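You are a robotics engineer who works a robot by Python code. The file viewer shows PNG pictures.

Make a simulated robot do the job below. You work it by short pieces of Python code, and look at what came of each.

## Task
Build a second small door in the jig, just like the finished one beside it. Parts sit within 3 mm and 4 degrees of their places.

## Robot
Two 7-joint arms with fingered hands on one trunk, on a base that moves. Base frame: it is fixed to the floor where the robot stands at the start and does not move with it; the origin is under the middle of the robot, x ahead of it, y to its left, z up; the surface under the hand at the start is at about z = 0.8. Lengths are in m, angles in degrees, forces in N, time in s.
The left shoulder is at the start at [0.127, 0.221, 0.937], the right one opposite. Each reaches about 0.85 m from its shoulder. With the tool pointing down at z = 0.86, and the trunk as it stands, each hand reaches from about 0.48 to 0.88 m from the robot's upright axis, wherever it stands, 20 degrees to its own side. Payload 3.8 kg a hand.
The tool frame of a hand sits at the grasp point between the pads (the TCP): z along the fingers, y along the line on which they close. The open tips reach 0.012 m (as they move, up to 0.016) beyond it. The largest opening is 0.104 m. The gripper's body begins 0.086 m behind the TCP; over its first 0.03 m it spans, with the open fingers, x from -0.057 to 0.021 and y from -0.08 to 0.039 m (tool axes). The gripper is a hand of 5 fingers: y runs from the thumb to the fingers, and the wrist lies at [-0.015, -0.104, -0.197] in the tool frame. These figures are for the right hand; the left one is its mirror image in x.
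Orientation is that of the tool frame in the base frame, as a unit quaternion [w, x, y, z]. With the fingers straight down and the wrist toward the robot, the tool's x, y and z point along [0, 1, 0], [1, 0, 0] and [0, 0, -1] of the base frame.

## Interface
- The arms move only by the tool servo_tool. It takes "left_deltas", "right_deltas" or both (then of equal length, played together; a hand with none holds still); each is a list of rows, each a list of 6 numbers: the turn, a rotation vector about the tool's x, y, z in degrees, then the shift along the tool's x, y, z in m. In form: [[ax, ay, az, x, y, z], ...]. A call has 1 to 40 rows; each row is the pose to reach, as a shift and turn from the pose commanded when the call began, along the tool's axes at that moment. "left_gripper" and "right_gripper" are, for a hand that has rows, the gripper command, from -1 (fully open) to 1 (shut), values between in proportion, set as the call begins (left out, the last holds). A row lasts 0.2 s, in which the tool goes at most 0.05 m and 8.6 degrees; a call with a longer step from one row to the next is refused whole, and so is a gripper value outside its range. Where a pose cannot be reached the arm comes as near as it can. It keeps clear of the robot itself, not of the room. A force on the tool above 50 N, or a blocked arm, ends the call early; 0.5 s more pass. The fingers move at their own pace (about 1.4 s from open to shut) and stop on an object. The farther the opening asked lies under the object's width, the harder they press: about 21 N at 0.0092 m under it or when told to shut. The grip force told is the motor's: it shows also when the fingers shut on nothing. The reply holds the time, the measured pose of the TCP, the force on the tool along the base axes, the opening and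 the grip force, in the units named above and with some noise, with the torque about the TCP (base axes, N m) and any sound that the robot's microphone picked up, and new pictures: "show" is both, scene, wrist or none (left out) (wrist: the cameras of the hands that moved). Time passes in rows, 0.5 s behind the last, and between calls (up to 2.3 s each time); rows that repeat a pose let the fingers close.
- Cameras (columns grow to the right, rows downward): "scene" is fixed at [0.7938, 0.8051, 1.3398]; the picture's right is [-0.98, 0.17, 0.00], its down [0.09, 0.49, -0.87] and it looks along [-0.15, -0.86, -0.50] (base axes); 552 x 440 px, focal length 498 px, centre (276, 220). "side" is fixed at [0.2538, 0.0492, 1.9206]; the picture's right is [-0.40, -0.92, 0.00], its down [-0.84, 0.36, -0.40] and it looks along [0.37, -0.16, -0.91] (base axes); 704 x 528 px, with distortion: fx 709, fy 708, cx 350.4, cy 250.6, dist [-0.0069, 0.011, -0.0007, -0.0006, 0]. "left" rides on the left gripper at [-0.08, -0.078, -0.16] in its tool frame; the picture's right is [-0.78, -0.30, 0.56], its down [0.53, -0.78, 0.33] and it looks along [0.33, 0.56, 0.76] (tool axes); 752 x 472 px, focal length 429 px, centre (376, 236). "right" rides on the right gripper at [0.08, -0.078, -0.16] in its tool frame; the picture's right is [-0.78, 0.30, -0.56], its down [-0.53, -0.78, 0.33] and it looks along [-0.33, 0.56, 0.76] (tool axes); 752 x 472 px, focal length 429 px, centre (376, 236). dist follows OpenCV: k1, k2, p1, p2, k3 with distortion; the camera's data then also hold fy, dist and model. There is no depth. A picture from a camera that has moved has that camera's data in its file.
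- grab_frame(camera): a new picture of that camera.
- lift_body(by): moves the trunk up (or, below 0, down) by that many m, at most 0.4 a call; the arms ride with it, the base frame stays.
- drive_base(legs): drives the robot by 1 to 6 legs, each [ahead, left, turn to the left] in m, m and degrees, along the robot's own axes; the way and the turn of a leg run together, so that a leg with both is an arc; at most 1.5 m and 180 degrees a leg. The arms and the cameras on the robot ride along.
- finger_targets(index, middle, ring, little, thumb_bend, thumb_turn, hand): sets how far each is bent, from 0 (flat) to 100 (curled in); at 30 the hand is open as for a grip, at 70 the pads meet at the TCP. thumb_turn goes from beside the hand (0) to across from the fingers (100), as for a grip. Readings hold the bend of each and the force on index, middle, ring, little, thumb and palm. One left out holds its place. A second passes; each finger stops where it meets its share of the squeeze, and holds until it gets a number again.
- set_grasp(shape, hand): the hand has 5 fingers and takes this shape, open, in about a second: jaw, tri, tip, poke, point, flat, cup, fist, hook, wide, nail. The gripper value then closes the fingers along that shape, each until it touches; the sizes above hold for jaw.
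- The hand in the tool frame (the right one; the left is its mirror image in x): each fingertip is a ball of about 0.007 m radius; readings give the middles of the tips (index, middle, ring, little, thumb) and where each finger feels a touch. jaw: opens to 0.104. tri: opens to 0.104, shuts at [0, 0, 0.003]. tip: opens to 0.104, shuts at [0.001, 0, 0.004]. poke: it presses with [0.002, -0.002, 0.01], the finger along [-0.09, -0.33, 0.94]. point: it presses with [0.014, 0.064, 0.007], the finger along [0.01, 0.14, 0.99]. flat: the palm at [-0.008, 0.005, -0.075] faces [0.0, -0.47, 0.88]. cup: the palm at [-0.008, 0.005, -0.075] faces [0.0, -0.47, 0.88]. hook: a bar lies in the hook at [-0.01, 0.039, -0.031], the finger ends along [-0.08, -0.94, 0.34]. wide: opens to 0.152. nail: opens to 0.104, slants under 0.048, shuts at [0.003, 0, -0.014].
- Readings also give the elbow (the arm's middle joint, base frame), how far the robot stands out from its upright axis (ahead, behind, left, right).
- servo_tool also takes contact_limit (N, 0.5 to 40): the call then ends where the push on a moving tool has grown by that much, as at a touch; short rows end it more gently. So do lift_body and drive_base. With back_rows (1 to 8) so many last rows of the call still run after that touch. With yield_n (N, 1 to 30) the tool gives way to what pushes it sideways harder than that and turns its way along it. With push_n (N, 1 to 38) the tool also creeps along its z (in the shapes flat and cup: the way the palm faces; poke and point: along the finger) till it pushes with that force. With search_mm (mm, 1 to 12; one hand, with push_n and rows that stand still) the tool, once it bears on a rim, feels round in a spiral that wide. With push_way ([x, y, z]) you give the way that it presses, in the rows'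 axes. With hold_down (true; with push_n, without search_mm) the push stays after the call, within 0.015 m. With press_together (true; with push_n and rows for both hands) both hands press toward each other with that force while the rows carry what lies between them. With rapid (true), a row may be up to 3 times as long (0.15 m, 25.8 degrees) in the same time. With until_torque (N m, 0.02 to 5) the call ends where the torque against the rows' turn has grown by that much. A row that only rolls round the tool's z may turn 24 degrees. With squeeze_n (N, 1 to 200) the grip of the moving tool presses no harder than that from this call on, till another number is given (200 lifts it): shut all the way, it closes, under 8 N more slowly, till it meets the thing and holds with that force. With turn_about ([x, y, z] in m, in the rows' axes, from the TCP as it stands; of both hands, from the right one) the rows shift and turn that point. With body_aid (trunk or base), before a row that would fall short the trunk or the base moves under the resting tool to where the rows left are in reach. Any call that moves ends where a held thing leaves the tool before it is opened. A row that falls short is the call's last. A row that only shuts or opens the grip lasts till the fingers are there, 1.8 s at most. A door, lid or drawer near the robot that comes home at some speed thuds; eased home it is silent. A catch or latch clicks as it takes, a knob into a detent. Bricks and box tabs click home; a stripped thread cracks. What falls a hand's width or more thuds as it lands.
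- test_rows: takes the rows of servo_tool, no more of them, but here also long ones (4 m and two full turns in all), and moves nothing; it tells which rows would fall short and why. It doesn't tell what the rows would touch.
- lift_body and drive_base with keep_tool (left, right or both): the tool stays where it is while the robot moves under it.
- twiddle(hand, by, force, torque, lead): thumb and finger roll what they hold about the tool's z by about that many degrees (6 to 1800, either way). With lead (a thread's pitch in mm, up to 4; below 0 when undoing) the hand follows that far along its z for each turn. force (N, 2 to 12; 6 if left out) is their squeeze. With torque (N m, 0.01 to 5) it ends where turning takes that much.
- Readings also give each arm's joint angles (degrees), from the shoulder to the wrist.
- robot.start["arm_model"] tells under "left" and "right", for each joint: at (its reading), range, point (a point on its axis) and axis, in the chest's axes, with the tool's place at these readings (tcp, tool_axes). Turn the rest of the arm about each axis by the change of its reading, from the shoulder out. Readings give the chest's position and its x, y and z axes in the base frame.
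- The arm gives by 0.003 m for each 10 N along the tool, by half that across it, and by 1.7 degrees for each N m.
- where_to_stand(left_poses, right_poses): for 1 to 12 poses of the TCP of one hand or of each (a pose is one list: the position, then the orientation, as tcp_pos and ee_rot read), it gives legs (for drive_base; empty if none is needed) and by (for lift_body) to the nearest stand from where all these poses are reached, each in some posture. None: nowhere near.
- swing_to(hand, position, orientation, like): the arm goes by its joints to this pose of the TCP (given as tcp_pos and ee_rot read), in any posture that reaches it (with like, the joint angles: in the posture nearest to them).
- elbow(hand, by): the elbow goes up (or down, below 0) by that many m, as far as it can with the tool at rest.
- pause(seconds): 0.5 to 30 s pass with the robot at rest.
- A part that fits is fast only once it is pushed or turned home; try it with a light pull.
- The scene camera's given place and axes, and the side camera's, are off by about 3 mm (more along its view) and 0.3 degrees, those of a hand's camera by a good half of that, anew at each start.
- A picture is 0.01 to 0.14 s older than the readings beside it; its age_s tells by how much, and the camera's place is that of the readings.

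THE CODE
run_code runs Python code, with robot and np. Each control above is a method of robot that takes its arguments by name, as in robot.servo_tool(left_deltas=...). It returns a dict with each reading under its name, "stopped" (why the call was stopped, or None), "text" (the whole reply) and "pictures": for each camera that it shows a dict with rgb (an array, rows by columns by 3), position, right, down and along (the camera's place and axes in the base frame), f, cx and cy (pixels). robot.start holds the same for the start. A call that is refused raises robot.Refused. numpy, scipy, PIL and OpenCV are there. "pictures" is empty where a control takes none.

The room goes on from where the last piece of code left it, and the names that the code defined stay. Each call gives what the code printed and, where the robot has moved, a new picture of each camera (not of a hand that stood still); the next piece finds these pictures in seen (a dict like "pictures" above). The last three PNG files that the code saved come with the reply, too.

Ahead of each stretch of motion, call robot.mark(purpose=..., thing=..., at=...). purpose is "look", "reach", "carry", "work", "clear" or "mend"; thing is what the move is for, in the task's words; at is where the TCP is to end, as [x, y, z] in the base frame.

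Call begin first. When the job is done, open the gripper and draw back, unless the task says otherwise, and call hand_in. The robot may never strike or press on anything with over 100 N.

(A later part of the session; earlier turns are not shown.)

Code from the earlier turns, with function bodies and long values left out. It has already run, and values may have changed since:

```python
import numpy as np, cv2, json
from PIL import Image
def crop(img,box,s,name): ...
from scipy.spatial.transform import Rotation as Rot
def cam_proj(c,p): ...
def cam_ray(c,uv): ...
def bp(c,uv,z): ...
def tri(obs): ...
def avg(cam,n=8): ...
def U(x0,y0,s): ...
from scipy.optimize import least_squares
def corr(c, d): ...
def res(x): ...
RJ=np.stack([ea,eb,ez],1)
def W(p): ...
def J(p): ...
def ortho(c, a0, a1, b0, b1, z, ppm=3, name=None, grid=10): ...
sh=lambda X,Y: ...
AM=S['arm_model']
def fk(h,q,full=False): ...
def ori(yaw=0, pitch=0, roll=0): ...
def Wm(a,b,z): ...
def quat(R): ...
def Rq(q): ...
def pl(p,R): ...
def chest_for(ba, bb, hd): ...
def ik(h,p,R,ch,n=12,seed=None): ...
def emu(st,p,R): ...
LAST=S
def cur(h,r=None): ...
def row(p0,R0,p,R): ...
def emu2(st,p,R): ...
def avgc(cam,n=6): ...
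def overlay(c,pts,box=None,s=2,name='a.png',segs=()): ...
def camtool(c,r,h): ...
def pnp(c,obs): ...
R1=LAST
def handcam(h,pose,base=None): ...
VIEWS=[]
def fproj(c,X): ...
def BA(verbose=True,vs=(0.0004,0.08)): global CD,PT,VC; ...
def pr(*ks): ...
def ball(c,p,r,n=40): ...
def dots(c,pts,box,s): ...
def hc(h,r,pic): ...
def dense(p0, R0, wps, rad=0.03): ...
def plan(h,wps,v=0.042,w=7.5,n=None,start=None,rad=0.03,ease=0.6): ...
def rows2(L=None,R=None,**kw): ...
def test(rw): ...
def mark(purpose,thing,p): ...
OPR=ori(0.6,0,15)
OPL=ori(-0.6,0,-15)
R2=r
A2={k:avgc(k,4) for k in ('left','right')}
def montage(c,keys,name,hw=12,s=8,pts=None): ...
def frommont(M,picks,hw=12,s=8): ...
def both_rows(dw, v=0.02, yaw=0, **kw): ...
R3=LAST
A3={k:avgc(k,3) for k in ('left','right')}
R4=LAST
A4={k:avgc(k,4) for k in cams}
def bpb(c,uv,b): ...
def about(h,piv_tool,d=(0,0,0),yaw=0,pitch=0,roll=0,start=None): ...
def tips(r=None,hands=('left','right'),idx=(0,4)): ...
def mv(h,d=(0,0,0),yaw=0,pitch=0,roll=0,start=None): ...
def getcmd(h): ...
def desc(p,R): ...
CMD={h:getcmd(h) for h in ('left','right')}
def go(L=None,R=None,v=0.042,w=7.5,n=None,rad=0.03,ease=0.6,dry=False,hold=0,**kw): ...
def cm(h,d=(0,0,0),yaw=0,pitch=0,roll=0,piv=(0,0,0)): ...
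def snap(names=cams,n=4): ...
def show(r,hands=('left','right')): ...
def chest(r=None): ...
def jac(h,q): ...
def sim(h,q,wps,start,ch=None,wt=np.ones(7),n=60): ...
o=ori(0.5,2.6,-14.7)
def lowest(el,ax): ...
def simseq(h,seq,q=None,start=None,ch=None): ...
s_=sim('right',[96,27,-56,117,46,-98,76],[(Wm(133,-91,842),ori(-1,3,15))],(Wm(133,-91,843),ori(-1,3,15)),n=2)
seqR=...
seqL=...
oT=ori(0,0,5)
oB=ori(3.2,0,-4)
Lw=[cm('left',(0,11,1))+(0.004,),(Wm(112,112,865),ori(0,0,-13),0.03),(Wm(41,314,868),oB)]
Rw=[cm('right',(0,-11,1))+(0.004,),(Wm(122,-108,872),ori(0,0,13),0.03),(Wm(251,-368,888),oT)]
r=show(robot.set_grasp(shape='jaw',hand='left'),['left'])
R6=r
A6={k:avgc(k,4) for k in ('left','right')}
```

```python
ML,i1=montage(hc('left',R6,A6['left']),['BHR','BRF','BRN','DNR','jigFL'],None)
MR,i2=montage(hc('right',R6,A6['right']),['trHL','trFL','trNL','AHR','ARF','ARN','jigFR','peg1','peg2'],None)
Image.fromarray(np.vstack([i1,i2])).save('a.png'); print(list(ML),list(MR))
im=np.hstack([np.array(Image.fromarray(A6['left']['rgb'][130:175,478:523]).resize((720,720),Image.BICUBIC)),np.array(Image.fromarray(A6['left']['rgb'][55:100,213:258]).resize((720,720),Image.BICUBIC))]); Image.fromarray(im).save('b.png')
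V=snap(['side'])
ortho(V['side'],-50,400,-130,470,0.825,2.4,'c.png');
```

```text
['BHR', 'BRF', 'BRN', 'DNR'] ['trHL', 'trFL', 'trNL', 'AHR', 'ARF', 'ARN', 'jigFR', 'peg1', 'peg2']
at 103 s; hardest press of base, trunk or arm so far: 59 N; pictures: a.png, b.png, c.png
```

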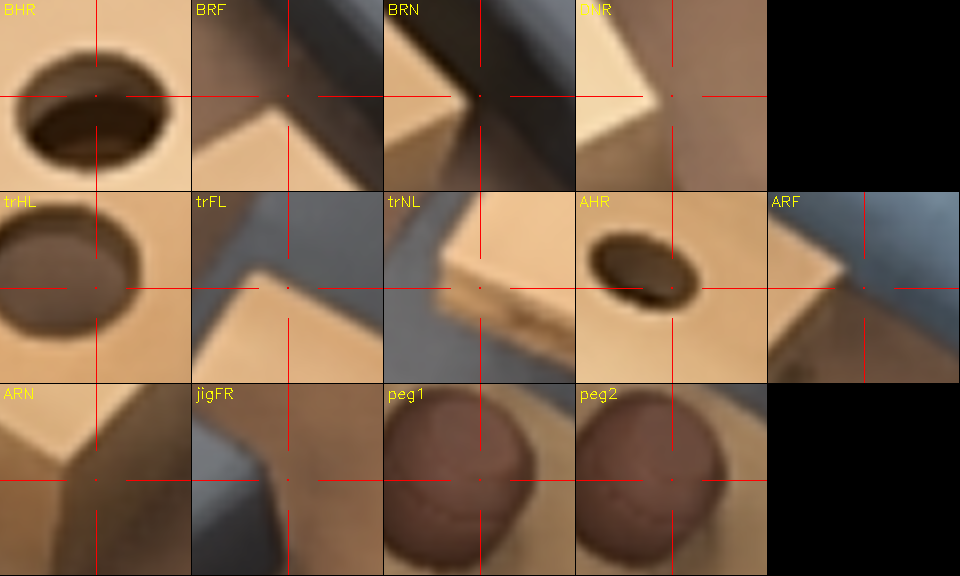

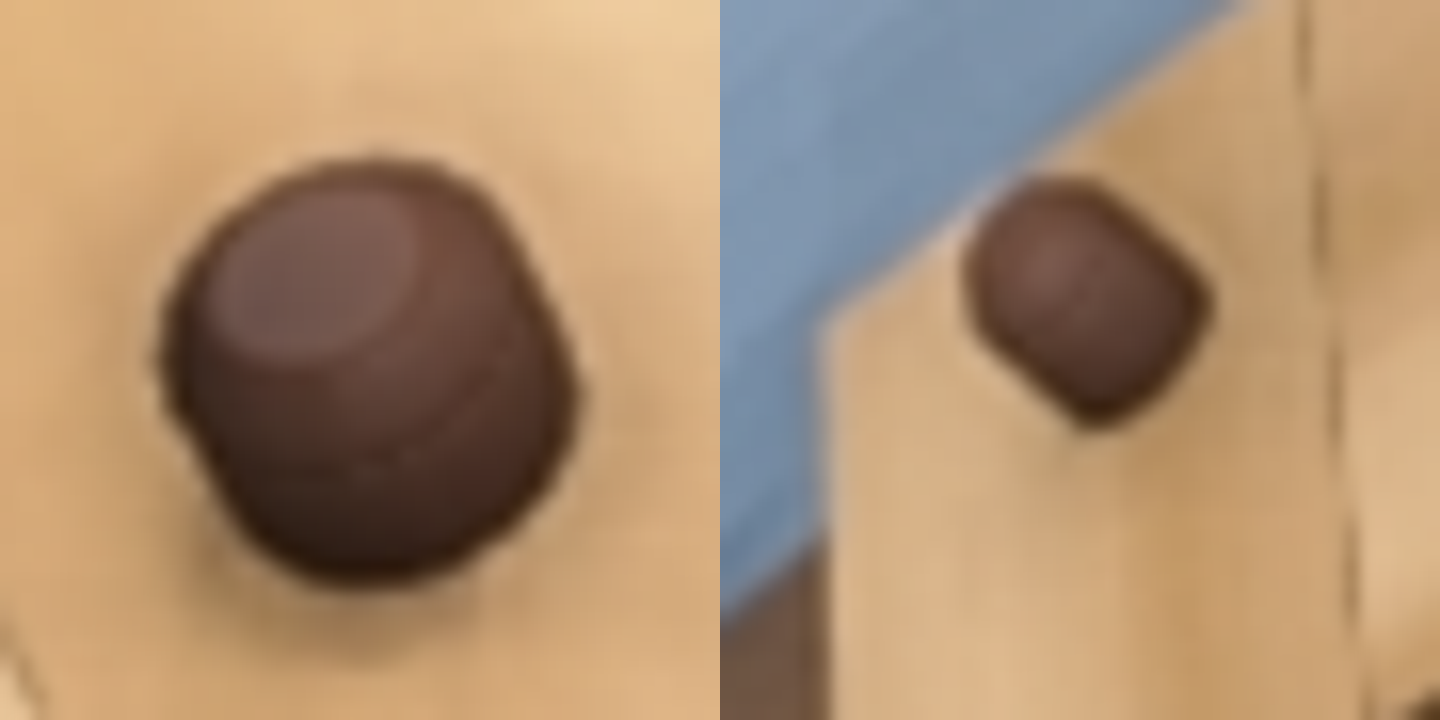

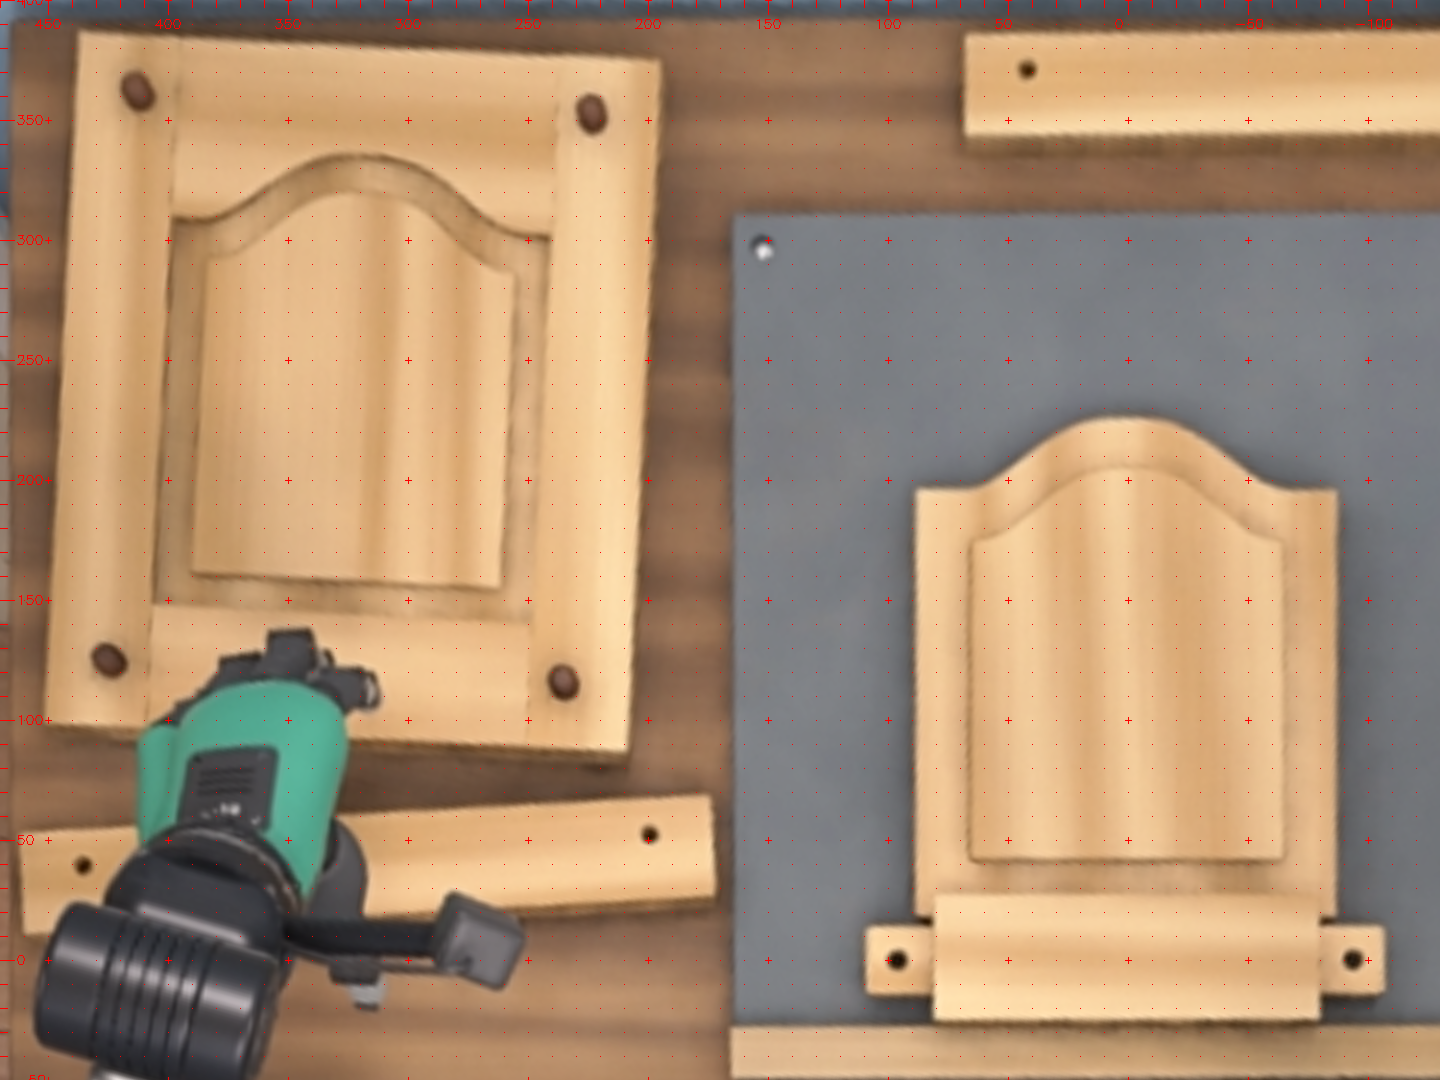

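```python
oL=frommont(ML,{'BHR':(93,111),'BRF':(275,105),'BRN':(470,102),'DNR':(661,102)})
oR=frommont(MR,{k:(x,y-192) for k,(x,y) in {'trHL':(61,272),'trFL':(255,267),'trNL':(438,257),'AHR':(644,271),'ARF':(849,268),'ARN':(66,466),'jigFR':(264,463)}.items()})
VIEWS.append(dict(cam='left',c=handcam('left',cur('left',R6),A6['left']),obs=oL))
VIEWS.append(dict(cam='right',c=handcam('right',cur('right',R6),A6['right']),obs=oR))
BA(vs=(0.0005,0.1))
pr('trHL','trHR','trFL','trFR','trNL','BHR','BHL','BRF','BRN','AHL','AHR','ARF','ARN','brHL','brHR','brFL','jigFR','padFL')
for h in ('left','right'):
    print(h,'given cam in tool',camtool(A6[h],R6,h)[0]*1000,camtool(A2[h],R2,h)[0]*1000,camtool(A3[h],R3,h)[0]*1000,camtool(A4[h],R4,h)[0]*1000,'fit',camtool(hc(h,R6,A6[h]),R6,h)[0]*1000)
```

```text
scene [ 0.8  1.2 -1.7] [-0.16 -0.16 -0.24]
side [0.4 0.6 0.8] [-0.06  0.21 -0.14]
left [0.4 0.4 2.2] [-0.16  0.08  0.01]
right [ 0.8 -0.8 -1.2] [-0.03  0.18  0.17]
0 scene rms 0.22 [ 0.  0. -0.] [-0. -0. -0.] []
1 side rms 0.23 [ 0. -0.  0.] [-0.  0.  0.] []
2 left rms 0.25 [0.1 0.  0.3] [-0.   -0.04  0.06] []
3 right rms 0.44 [-0.8  0.1  0.3] [-0.    0.07 -0.1 ] [('jigFR', [1.6, 0.9])]
4 left rms 0.38 [ 0.2  0.3 -0.1] [0.03 0.03 0.  ] [('ARN', [0.3, 1.3]), ('trNL', [-0.5, -1.0])]
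5 right rms 0.31 [ 0.7  0.2 -0.2] [-0.   -0.13  0.01] []
6 left rms 0.19 [-0.2 -0.2 -0.2] [-0.02  0.03 -0.04] []
7 right rms 0.21 [ 0.2  0.4 -0.1] [ 0.03 -0.01  0.03] []
8 left rms 0.11 [-0.  -0.1 -0. ] [-0.    0.01 -0.02] []
9 right rms 0.19 [-0.2 -1.   0.2] [-0.05  0.02 -0.  ] []
trHL [ 250.  -274.7  835.9]
trHR [ 250.8 -464.9  835.7]
trFL [ 276.2 -289.8  841.7]
trFR [ 276.3 -449.6  841.7]
trNL [ 201.1 -290.   841.5]
BHR [ 53.7 200.7 819.3]
BHL [ 40.6 438.1 819.3]
BRF [ 70.2 175.6 819.3]
BRN [ 28.1 173.3 819.2]
AHL [374.4  42.9 819.3]
AHR [ 375.9 -195.1  819.3]
ARF [ 391.1 -221.4  819.1]
ARN [ 349.  -221.5  819.2]
brHL [  0.1  96.4 825.8]
brHR [  0.3 -93.6 825.9]
brFL [ 26.4  81.7 830.6]
jigFR [ 318.6 -161.3  811. ]
padFL [163.5  46.7 818.2]
left given cam in tool [ -81.7912  -77.4946 -160.7029] [ -80.6878  -76.6418 -158.3395] [ -81.658   -79.5277 -159.5293] [ -80.1814  -76.0377 -159.3941] fit [ -79.377   -77.2129 -157.9809]
right given cam in tool [  78.3437  -75.9677 -162.006 ] [  81.1011  -76.2427 -161.1375] [  81.5429  -76.7544 -163.3399] [  80.8153  -76.7246 -162.5662] fit [  80.178   -77.7995 -161.6357]
at 103 s; hardest press of base, trunk or arm so far: 59 N; pictures: none, as the robot has not moved
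```

```python
def gv(mm): return float(1-2*mm/104)
r=go(R=[(Wm(255,-369.3,865),oT),(Wm(255,-369.3,840),oT)],v=0.012,right_gripper=gv(66))
tips(hands=['right'],idx=range(5)); print(r['right_fingertips'])
R7=r; V=snap(['right','scene'])
crop(V['scene']['rgb'],(190,70,290,175),10,'a.png')
```

```text
t 106.3 stopped None
  right [ 254.9 -368.   839.1] yaw -0.0 pitch -0.1 roll 5.0 F [-0.4 -0.6 -0.7] M [ 0.01  0.03 -0.02] open 0.066 ff [0.1, 0.1, 0.0, 0.0, 0.1, 0.0] q [126.  58. -88.  92.  79. -68.  37.]
   ["right joints allow a turn about the tool's z of: [120.0, -90.0]", 'hardest press of base, trunk or arm so far: 59 N', 'stops so far: 1']
   elbows [[-355.0, 407.0, 923.0], [-135.0, -557.0, 971.0]]
    right 0 tip [ 295.1 -361.9  835.9] touch None bend 45.0
    right 1 tip [ 294.7 -378.5  834.7] touch None bend 45.0
    right 2 tip [ 295.5 -395.5  836.2] touch None bend 44.0
    right 3 tip [ 294.  -410.7  845.8] touch None bend 46.0
    right 4 tip [ 214.  -367.8  835.8] touch None bend 44.0
[[0.0059, 0.0402, 0.0036], [-0.0108, 0.0398, 0.0034], [-0.0276, 0.0407, 0.0004], [-0.0419, 0.0391, -0.0104], [-0.0001, -0.0409, 0.0034]]
at 107 s; hardest press of base, trunk or arm so far: 59 N; pictures: scene, right, side, a.png
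```

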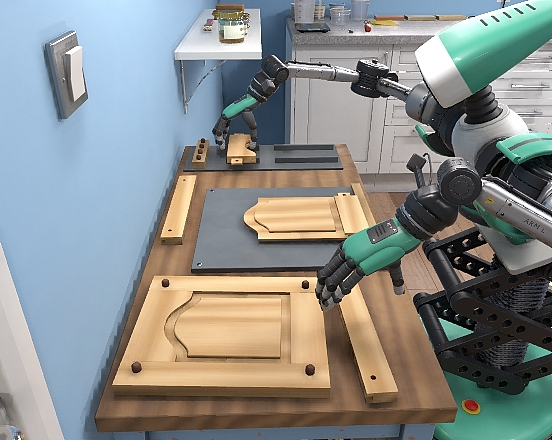

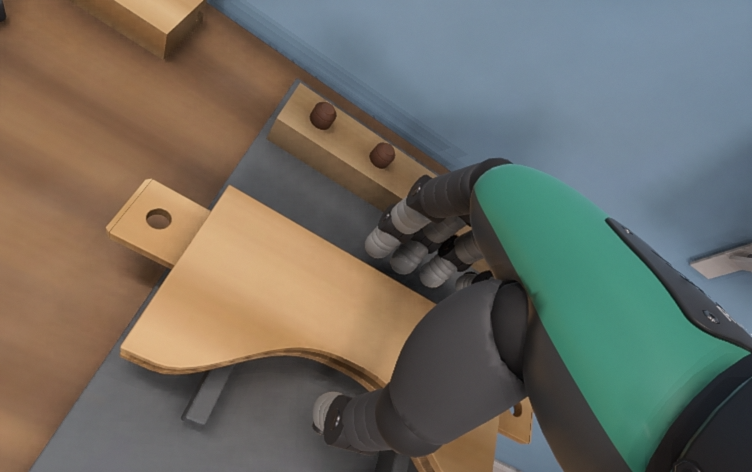

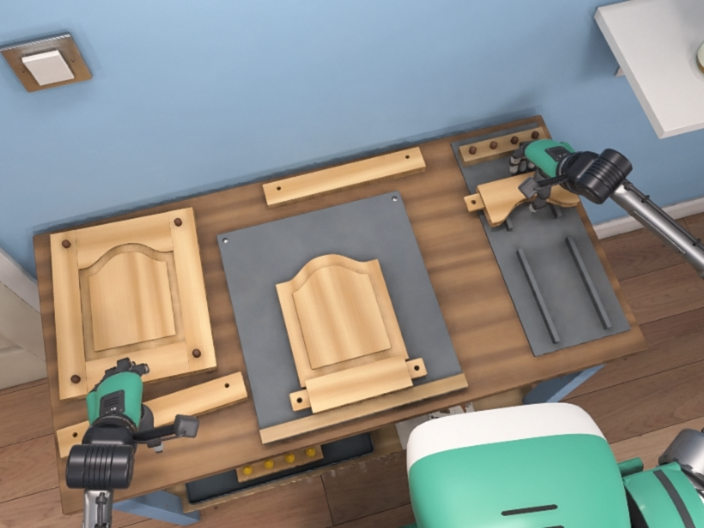

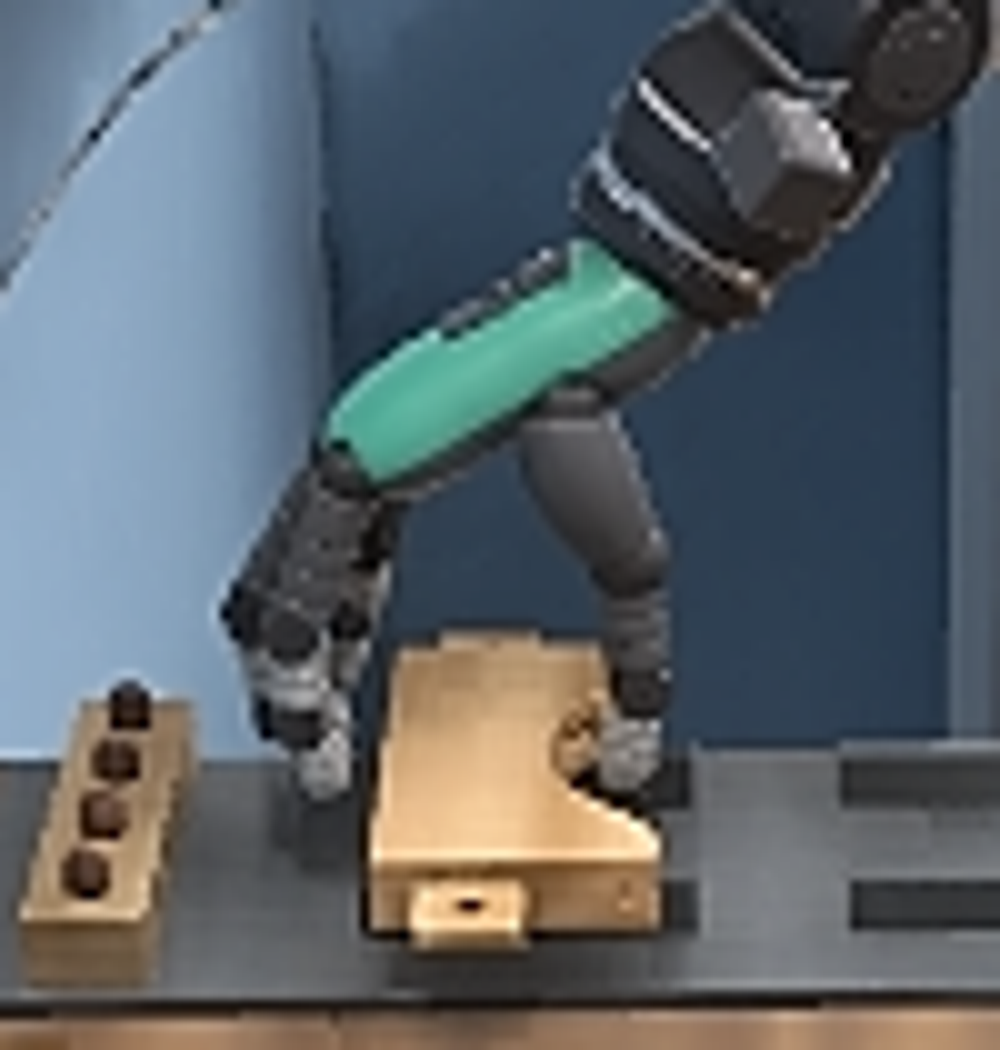

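```python
s10=U(190,70,10)
print('PIP mid',bpb(V['scene'],s10(220,605),-383),'PIP idx',bpb(V['scene'],s10(255,640),-364),'tip',bpb(V['scene'],s10(322,772),-362),'thumb',bpb(V['scene'],s10(628,758),-368))
r=go(R=[cm('right',(-0.5,-1,-3))],n=2,hold=3,right_gripper=1)
tips(hands=['right'],idx=range(5)); print(r['right_finger_force'])
R8=r; V=snap(['right','scene'])
crop(V['scene']['rgb'],(190,70,290,175),10,'a.png')
```

```text
PIP mid [ 319.7366 -383.      878.1945] PIP idx [ 309.0677 -364.      875.0843] tip [ 292.9444 -362.      838.1043] thumb [ 210.0407 -368.      838.9573]
t 110.8 stopped None
  right [ 254.1 -369.7  835.9] yaw -0.0 pitch -0.1 roll 5.0 F [ 0.  -0.3  0. ] M [ 0.02 -0.03  0.01] open 0.0401 ff [7.3, 4.3, 2.7, 0.0, 14.2, 0.0] q [126.  58. -88.  92.  79. -68.  37.]
   ["right joints allow a turn about the tool's z of: [120.0, -90.0]", 'hardest press of base, trunk or arm so far: 59 N', 'stops so far: 1']
   elbows [[-355.0, 407.0, 923.0], [-131.0, -558.0, 968.0]]
    right 0 tip [ 282.5 -363.3  832.1] touch [ 277.1 -363.1  832.4] bend 54.0
    right 1 tip [ 281.1 -380.4  830.7] touch [ 275.9 -380.2  830.9] bend 54.0
    right 2 tip [ 280.9 -397.7  833.5] touch [ 275.7 -396.1  833.2] bend 55.0
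    right 3 tip [ 296.5 -413.4  845.2] touch None bend 45.0
    right 4 tip [ 226.5 -368.2  832.9] touch [ 230.5 -368.5  834.7] bend 55.0
20.9
at 112 s; hardest press of base, trunk or arm so far: 59 N; pictures: scene, right, side, a.png
```

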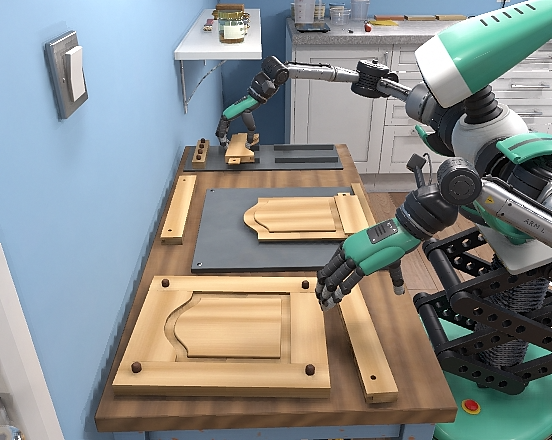

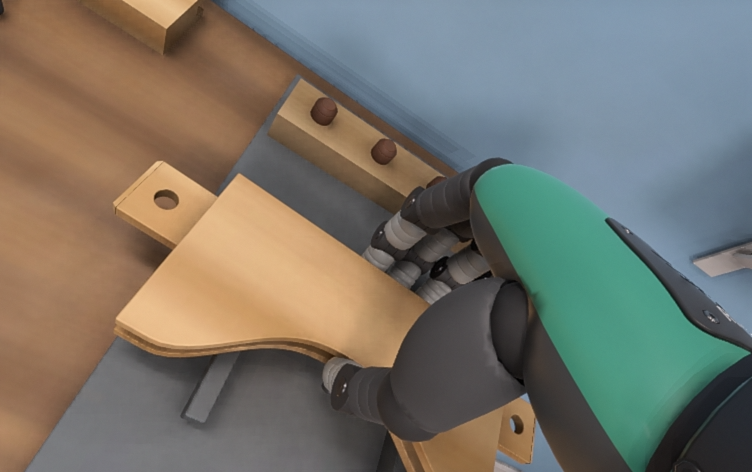

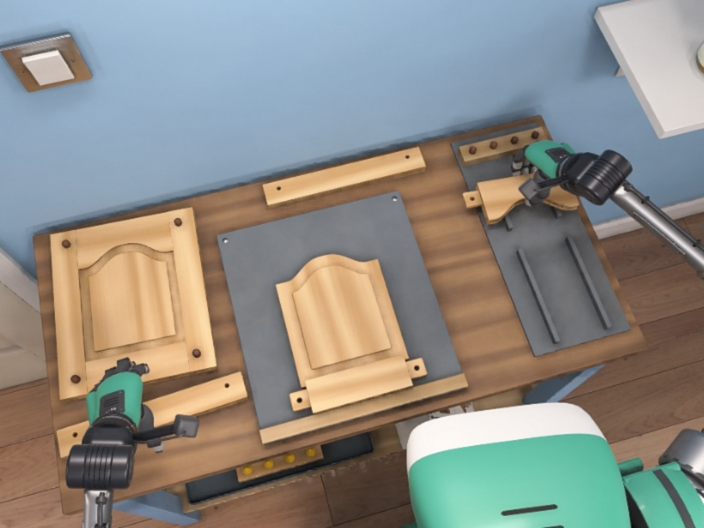

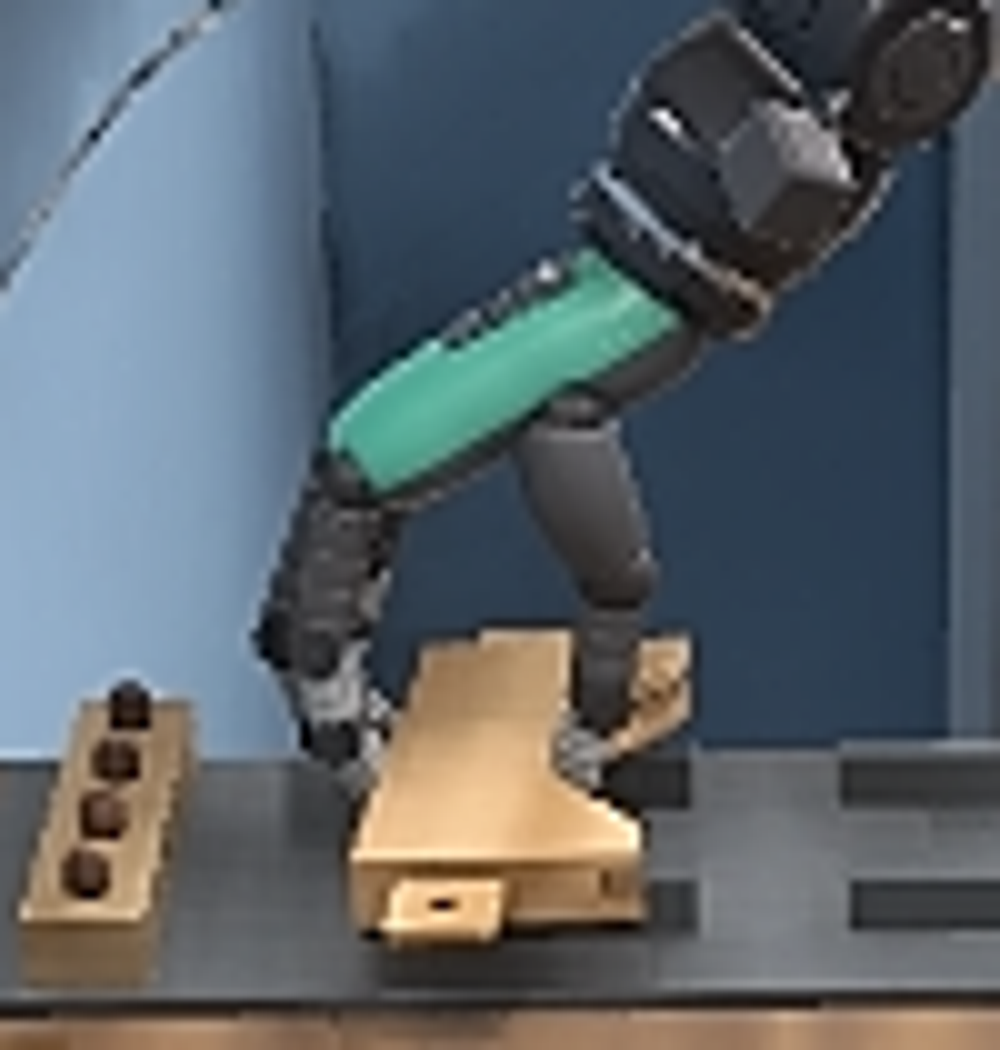

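```python
V=snap(['right','side','scene'])
crop(V['right']['rgb'],(100,150,260,350),6,'a.png')
crop(V['right']['rgb'],(480,385,550,472),8,'b.png')
crop(V['side']['rgb'],(455,165,595,235),8,'c.png')
```

```text
at 115 s; hardest press of base, trunk or arm so far: 59 N; pictures: a.png, b.png, c.png
```

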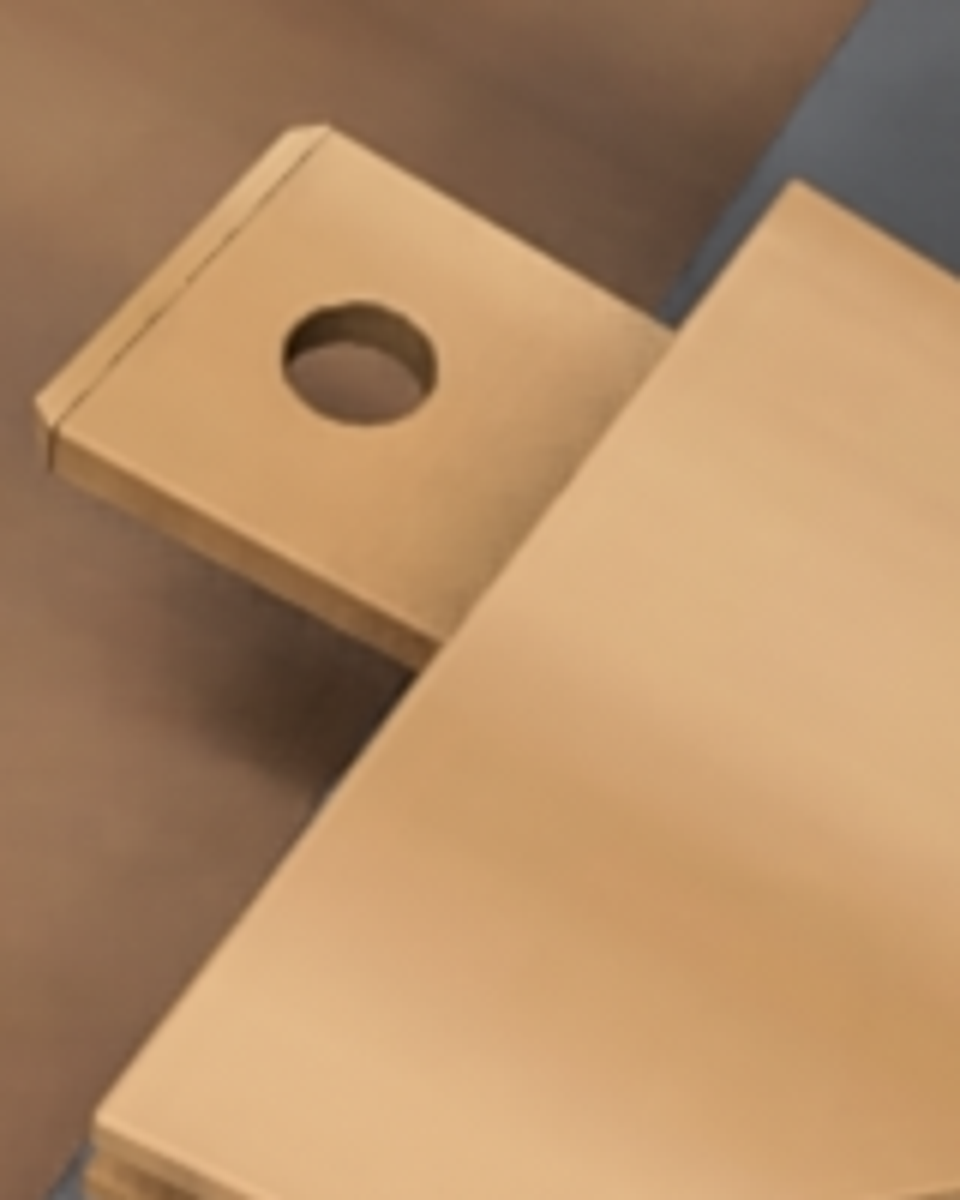

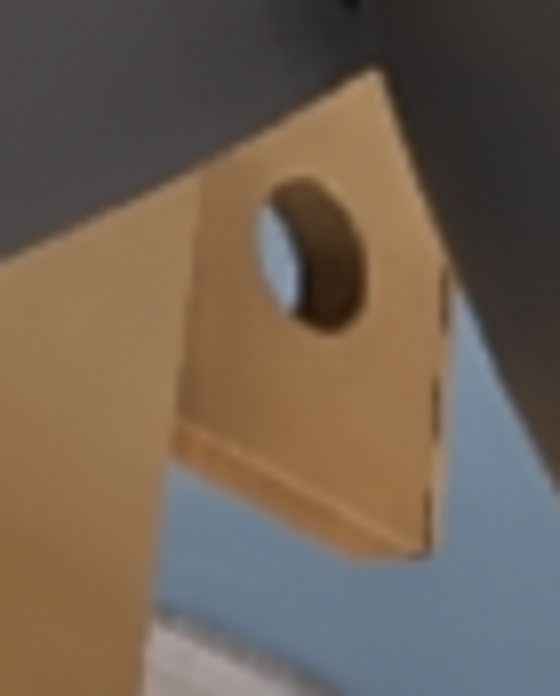

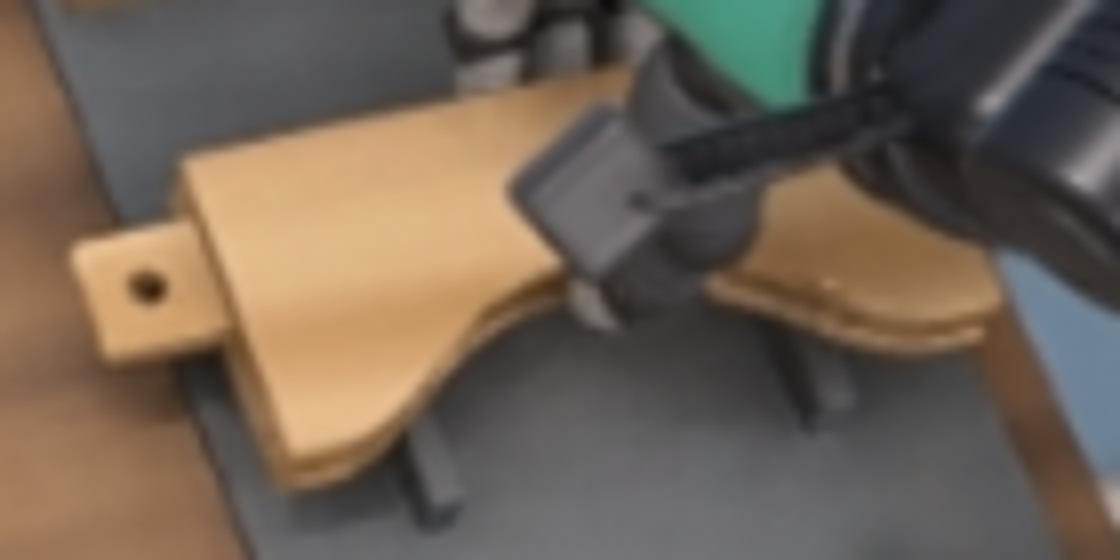

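```python
TRM={'HL':(0,95,14.3),'HR':(0,-95,14.3),'FL':(26,80,20),'FR':(26,-80,20),'NL':(-49,80,20),'NR':(-49,-80,20)}
def fitpose(model,obs,x0):
    # x: a,b,z (mm), yaw,pitch,roll (deg) in the jig frame
    def T(x): return np.array(x[:3]),Rot.from_euler('ZXY',[x[3],x[5],-x[4]],degrees=True).as_matrix()
    def f(x):
        t,R=T(x); return np.concatenate([cam_proj(c,Wm(*(t+R@np.array(model[k]))))[0]-uv for c,k,uv in obs])
    s=least_squares(f,x0); t,R=T(s.x); print('pose',np.round(s.x,2),'res',np.round(s.fun,1))
    return Wm(*t),RJ@R
u1=U(100,150,6);u2=U(480,385,8);u3=U(455,165,8)
pO,RO=fitpose(TRM,[(V['right'],'HL',u1(360,364)),(V['right'],'FL',u1(794,175)),(V['right'],'NL',u1(94,1112)),(V['right'],'HR',u2(311,255)),
 (V['side'],'HL',u3(148,287)),(V['side'],'FL',u3(182,160)),(V['side'],'NL',u3(291,458)),(V['side'],'NR',u3(1002,293)),
 (V['scene'],'HL',s10(444,903)),(V['scene'],'FL',s10(350,857)),(V['scene'],'NL',s10(642,853)),(V['scene'],'NR',s10(690,635))],[250,-370,822,0,0,0])
def inhand(h,pO,RO):
    p,R=cur(h); return R.T@(pO-p),R.T@RO
def tool_for(G,a,b,z,yaw=0,pitch=0,roll=0):
    Rt=RJ@Rot.from_euler('ZXY',[yaw,roll,-pitch],degrees=True).as_matrix(); R=Rt@G[1].T
    return Wm(a,b,z)-R@G[0],R
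GT=inhand('right',pO,RO)
print(desc(*tool_for(GT,271,1.4,811)))
```

```text
pose [ 248.27 -369.69  821.89   -2.01   -3.11   -0.2 ] res [ 0.9 -0.7  0.1  0.5 -0.6  0.2  0.1 -0.2 -0.2  0.2 -0.3  0.1 -0.1 -0.6 -0.   0.6  1.6  0.2  1.2  0.9  0.9 -0.  -1.7  0.1]
[276.    1.6 825.3] yaw 2.24 pitch 3.03 roll 5.03
at 115 s; hardest press of base, trunk or arm so far: 59 N; pictures: none, as the robot has not moved
```

```python
def blob(c,uv,rad=16,thr=None):
    x0,y0=int(uv[0])-rad,int(uv[1])-rad
    x0=max(x0,0);y0=max(y0,0)
    p=c['rgb'][y0:y0+2*rad,x0:x0+2*rad].astype(float)[...,0]
    bg=np.percentile(p,75); lo=p.min(); th=thr or (bg*0.5+lo*0.5)
    big=cv2.resize(p,None,fx=6,fy=6,interpolation=cv2.INTER_CUBIC)
    n,lab,st,ce=cv2.connectedComponentsWithStats((big<th).astype(np.uint8))
    i=1+np.argmin([np.linalg.norm(ce[k]/6+[x0,y0]-np.array(uv))+(1e3 if st[k,4]<40 else 0) for k in range(1,n)])
    cnt=max(cv2.findContours((lab==i).astype(np.uint8),0,1)[0],key=len)
    e=cv2.fitEllipse(cv2.convexHull(cnt)) if len(cv2.convexHull(cnt))>=5 else ((ce[i][0],ce[i][1]),(0,0),0)
    return ((e[0][0]+0.5)/6+x0,(e[0][1]+0.5)/6+y0),np.array(e[1])/6
for i in range(3):
    c=avgc('right',3); print(blob(c,(160,210),22,150))
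r=show(robot.pause(seconds=0.5),['right']); tips(hands=['right'],idx=range(5))
c=avgc('right',3); print(blob(c,(160,210),22,150))
```

```text
((164.35243479410806, 204.00871149698892), array([19.6619, 25.7931]))
((164.36880747477213, 203.99377568562826), array([19.7566, 25.8867]))
((164.35797373453775, 203.98648961385092), array([19.6468, 25.7837]))
t 118.9 stopped None
  right [ 254.1 -369.8  835.8] yaw -0.0 pitch -0.1 roll 5.0 F [0.7 0.6 0.1] M [-0.02 -0.01 -0.02] open 0.0378 ff [10.5, 7.3, 3.3, 0.0, 22.1, 0.0] q [126.  58. -88.  92.  79. -68.  38.]
   ['hardest press of base, trunk or arm so far: 59 N', 'stops so far: 1']
   elbows [[-355.0, 407.0, 923.0], [-131.0, -558.0, 968.0]]
    right 0 tip [ 281.  -364.3  832.8] touch [ 277.5 -363.3  832.3] bend 55.0
    right 1 tip [ 279.6 -380.3  830.2] touch [ 276.4 -378.6  830.4] bend 55.0
    right 2 tip [ 280.4 -397.6  832.8] touch [ 275.1 -397.7  833.4] bend 56.0
    right 3 tip [ 293.5 -413.4  843.2] touch None bend 45.0
    right 4 tip [ 226.9 -369.9  832.4] touch [ 231.4 -370.1  834.5] bend 55.0
((163.64347330729166, 204.68277867635092), array([20.0294, 25.9166]))
at 119 s; hardest press of base, trunk or arm so far: 59 N; pictures: scene, side
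```

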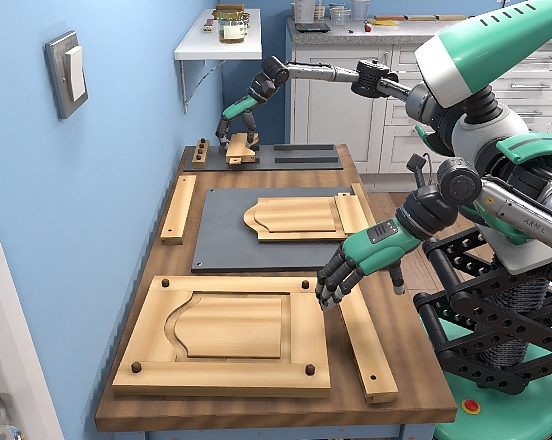

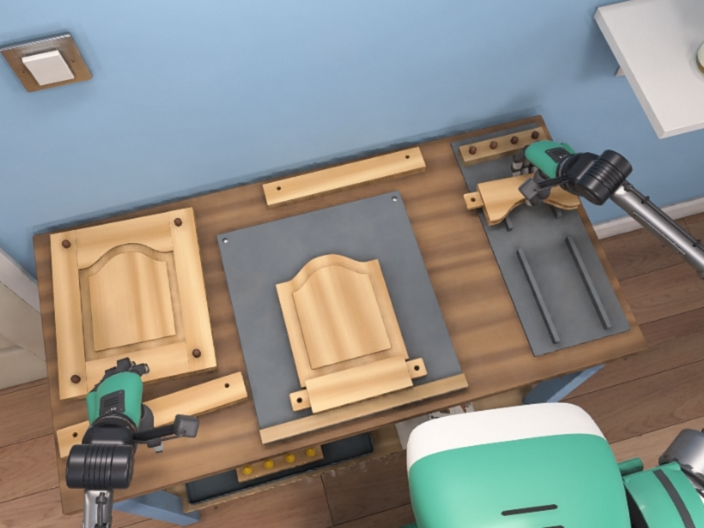

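```python
RO2=Rot.from_rotvec([0,0,np.radians(-1.5)]).as_matrix()@RO
GT=inhand('right',pO,RO2)
tg=tool_for(GT,268,1.4,822); print(desc(*tg))
Rw=[cm('right',(0,0,28))+(0.015,),(tg[0]+np.array([0,0,0.024]),tg[1],0.02),tg]
simseq('right',[('trl',Rw)]); go(R=Rw,dry=True)
mark('carry','top rail',tool_for(GT,268,1.4,811)[0])
r=go(R=Rw,v=0.03); tips(hands=['right'],idx=range(5))
V=snap(['right','side','scene'])
crop(V['right']['rgb'],(100,150,260,350),6,'a.png')
ortho(V['side'],150,330,-130,130,0.842,4,'b.png')
crop(V['scene']['rgb'],(185,165,305,255),9,'c.png')
```

```text
[273.1   1.6 836.2] yaw 3.74 pitch 3.03 roll 4.95
trl      [127.   3. -91.  65.  68. -70.  64.] elbow [ -20. -311.  994.] lowest 905 at a=-133 b=-556 margin 26 err 0.0
every row is in reach [13]
t 125.4 stopped None
  right [272.    0.  835.3] yaw 3.8 pitch 2.9 roll 5.1 F [-0.8  0.4 -1.6] M [ 0.02 -0.02 -0.01] open 0.0376 ff [9.6, 7.5, 3.9, 0.0, 22.9, 0.1] q [126.   4. -91.  65.  68. -70.  64.]
   ["right joints allow a turn about the tool's z of: [40.0, -80.0]", 'hardest press of base, trunk or arm so far: 59 N', 'stops so far: 1']
   elbows [[-358.0, 407.0, 926.0], [-20.0, -314.0, 993.0]]
    right 0 tip [298.7   9.2 833.5] touch [293.4   8.8 833.3] bend 55.0
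    right 1 tip [298.4  -8.9 831. ] touch [294.9  -8.6 832.2] bend 55.0
    right 2 tip [300.1 -26.1 833.6] touch [294.  -26.4 833.6] bend 56.0
    right 3 tip [313.6 -41.1 844.6] touch None bend 45.0
    right 4 tip [245.1  -1.8 830.5] touch [247.6  -2.  833.5] bend 55.0
at 127 s; hardest press of base, trunk or arm so far: 59 N; pictures: scene, right, side, a.png, b.png, c.png
```

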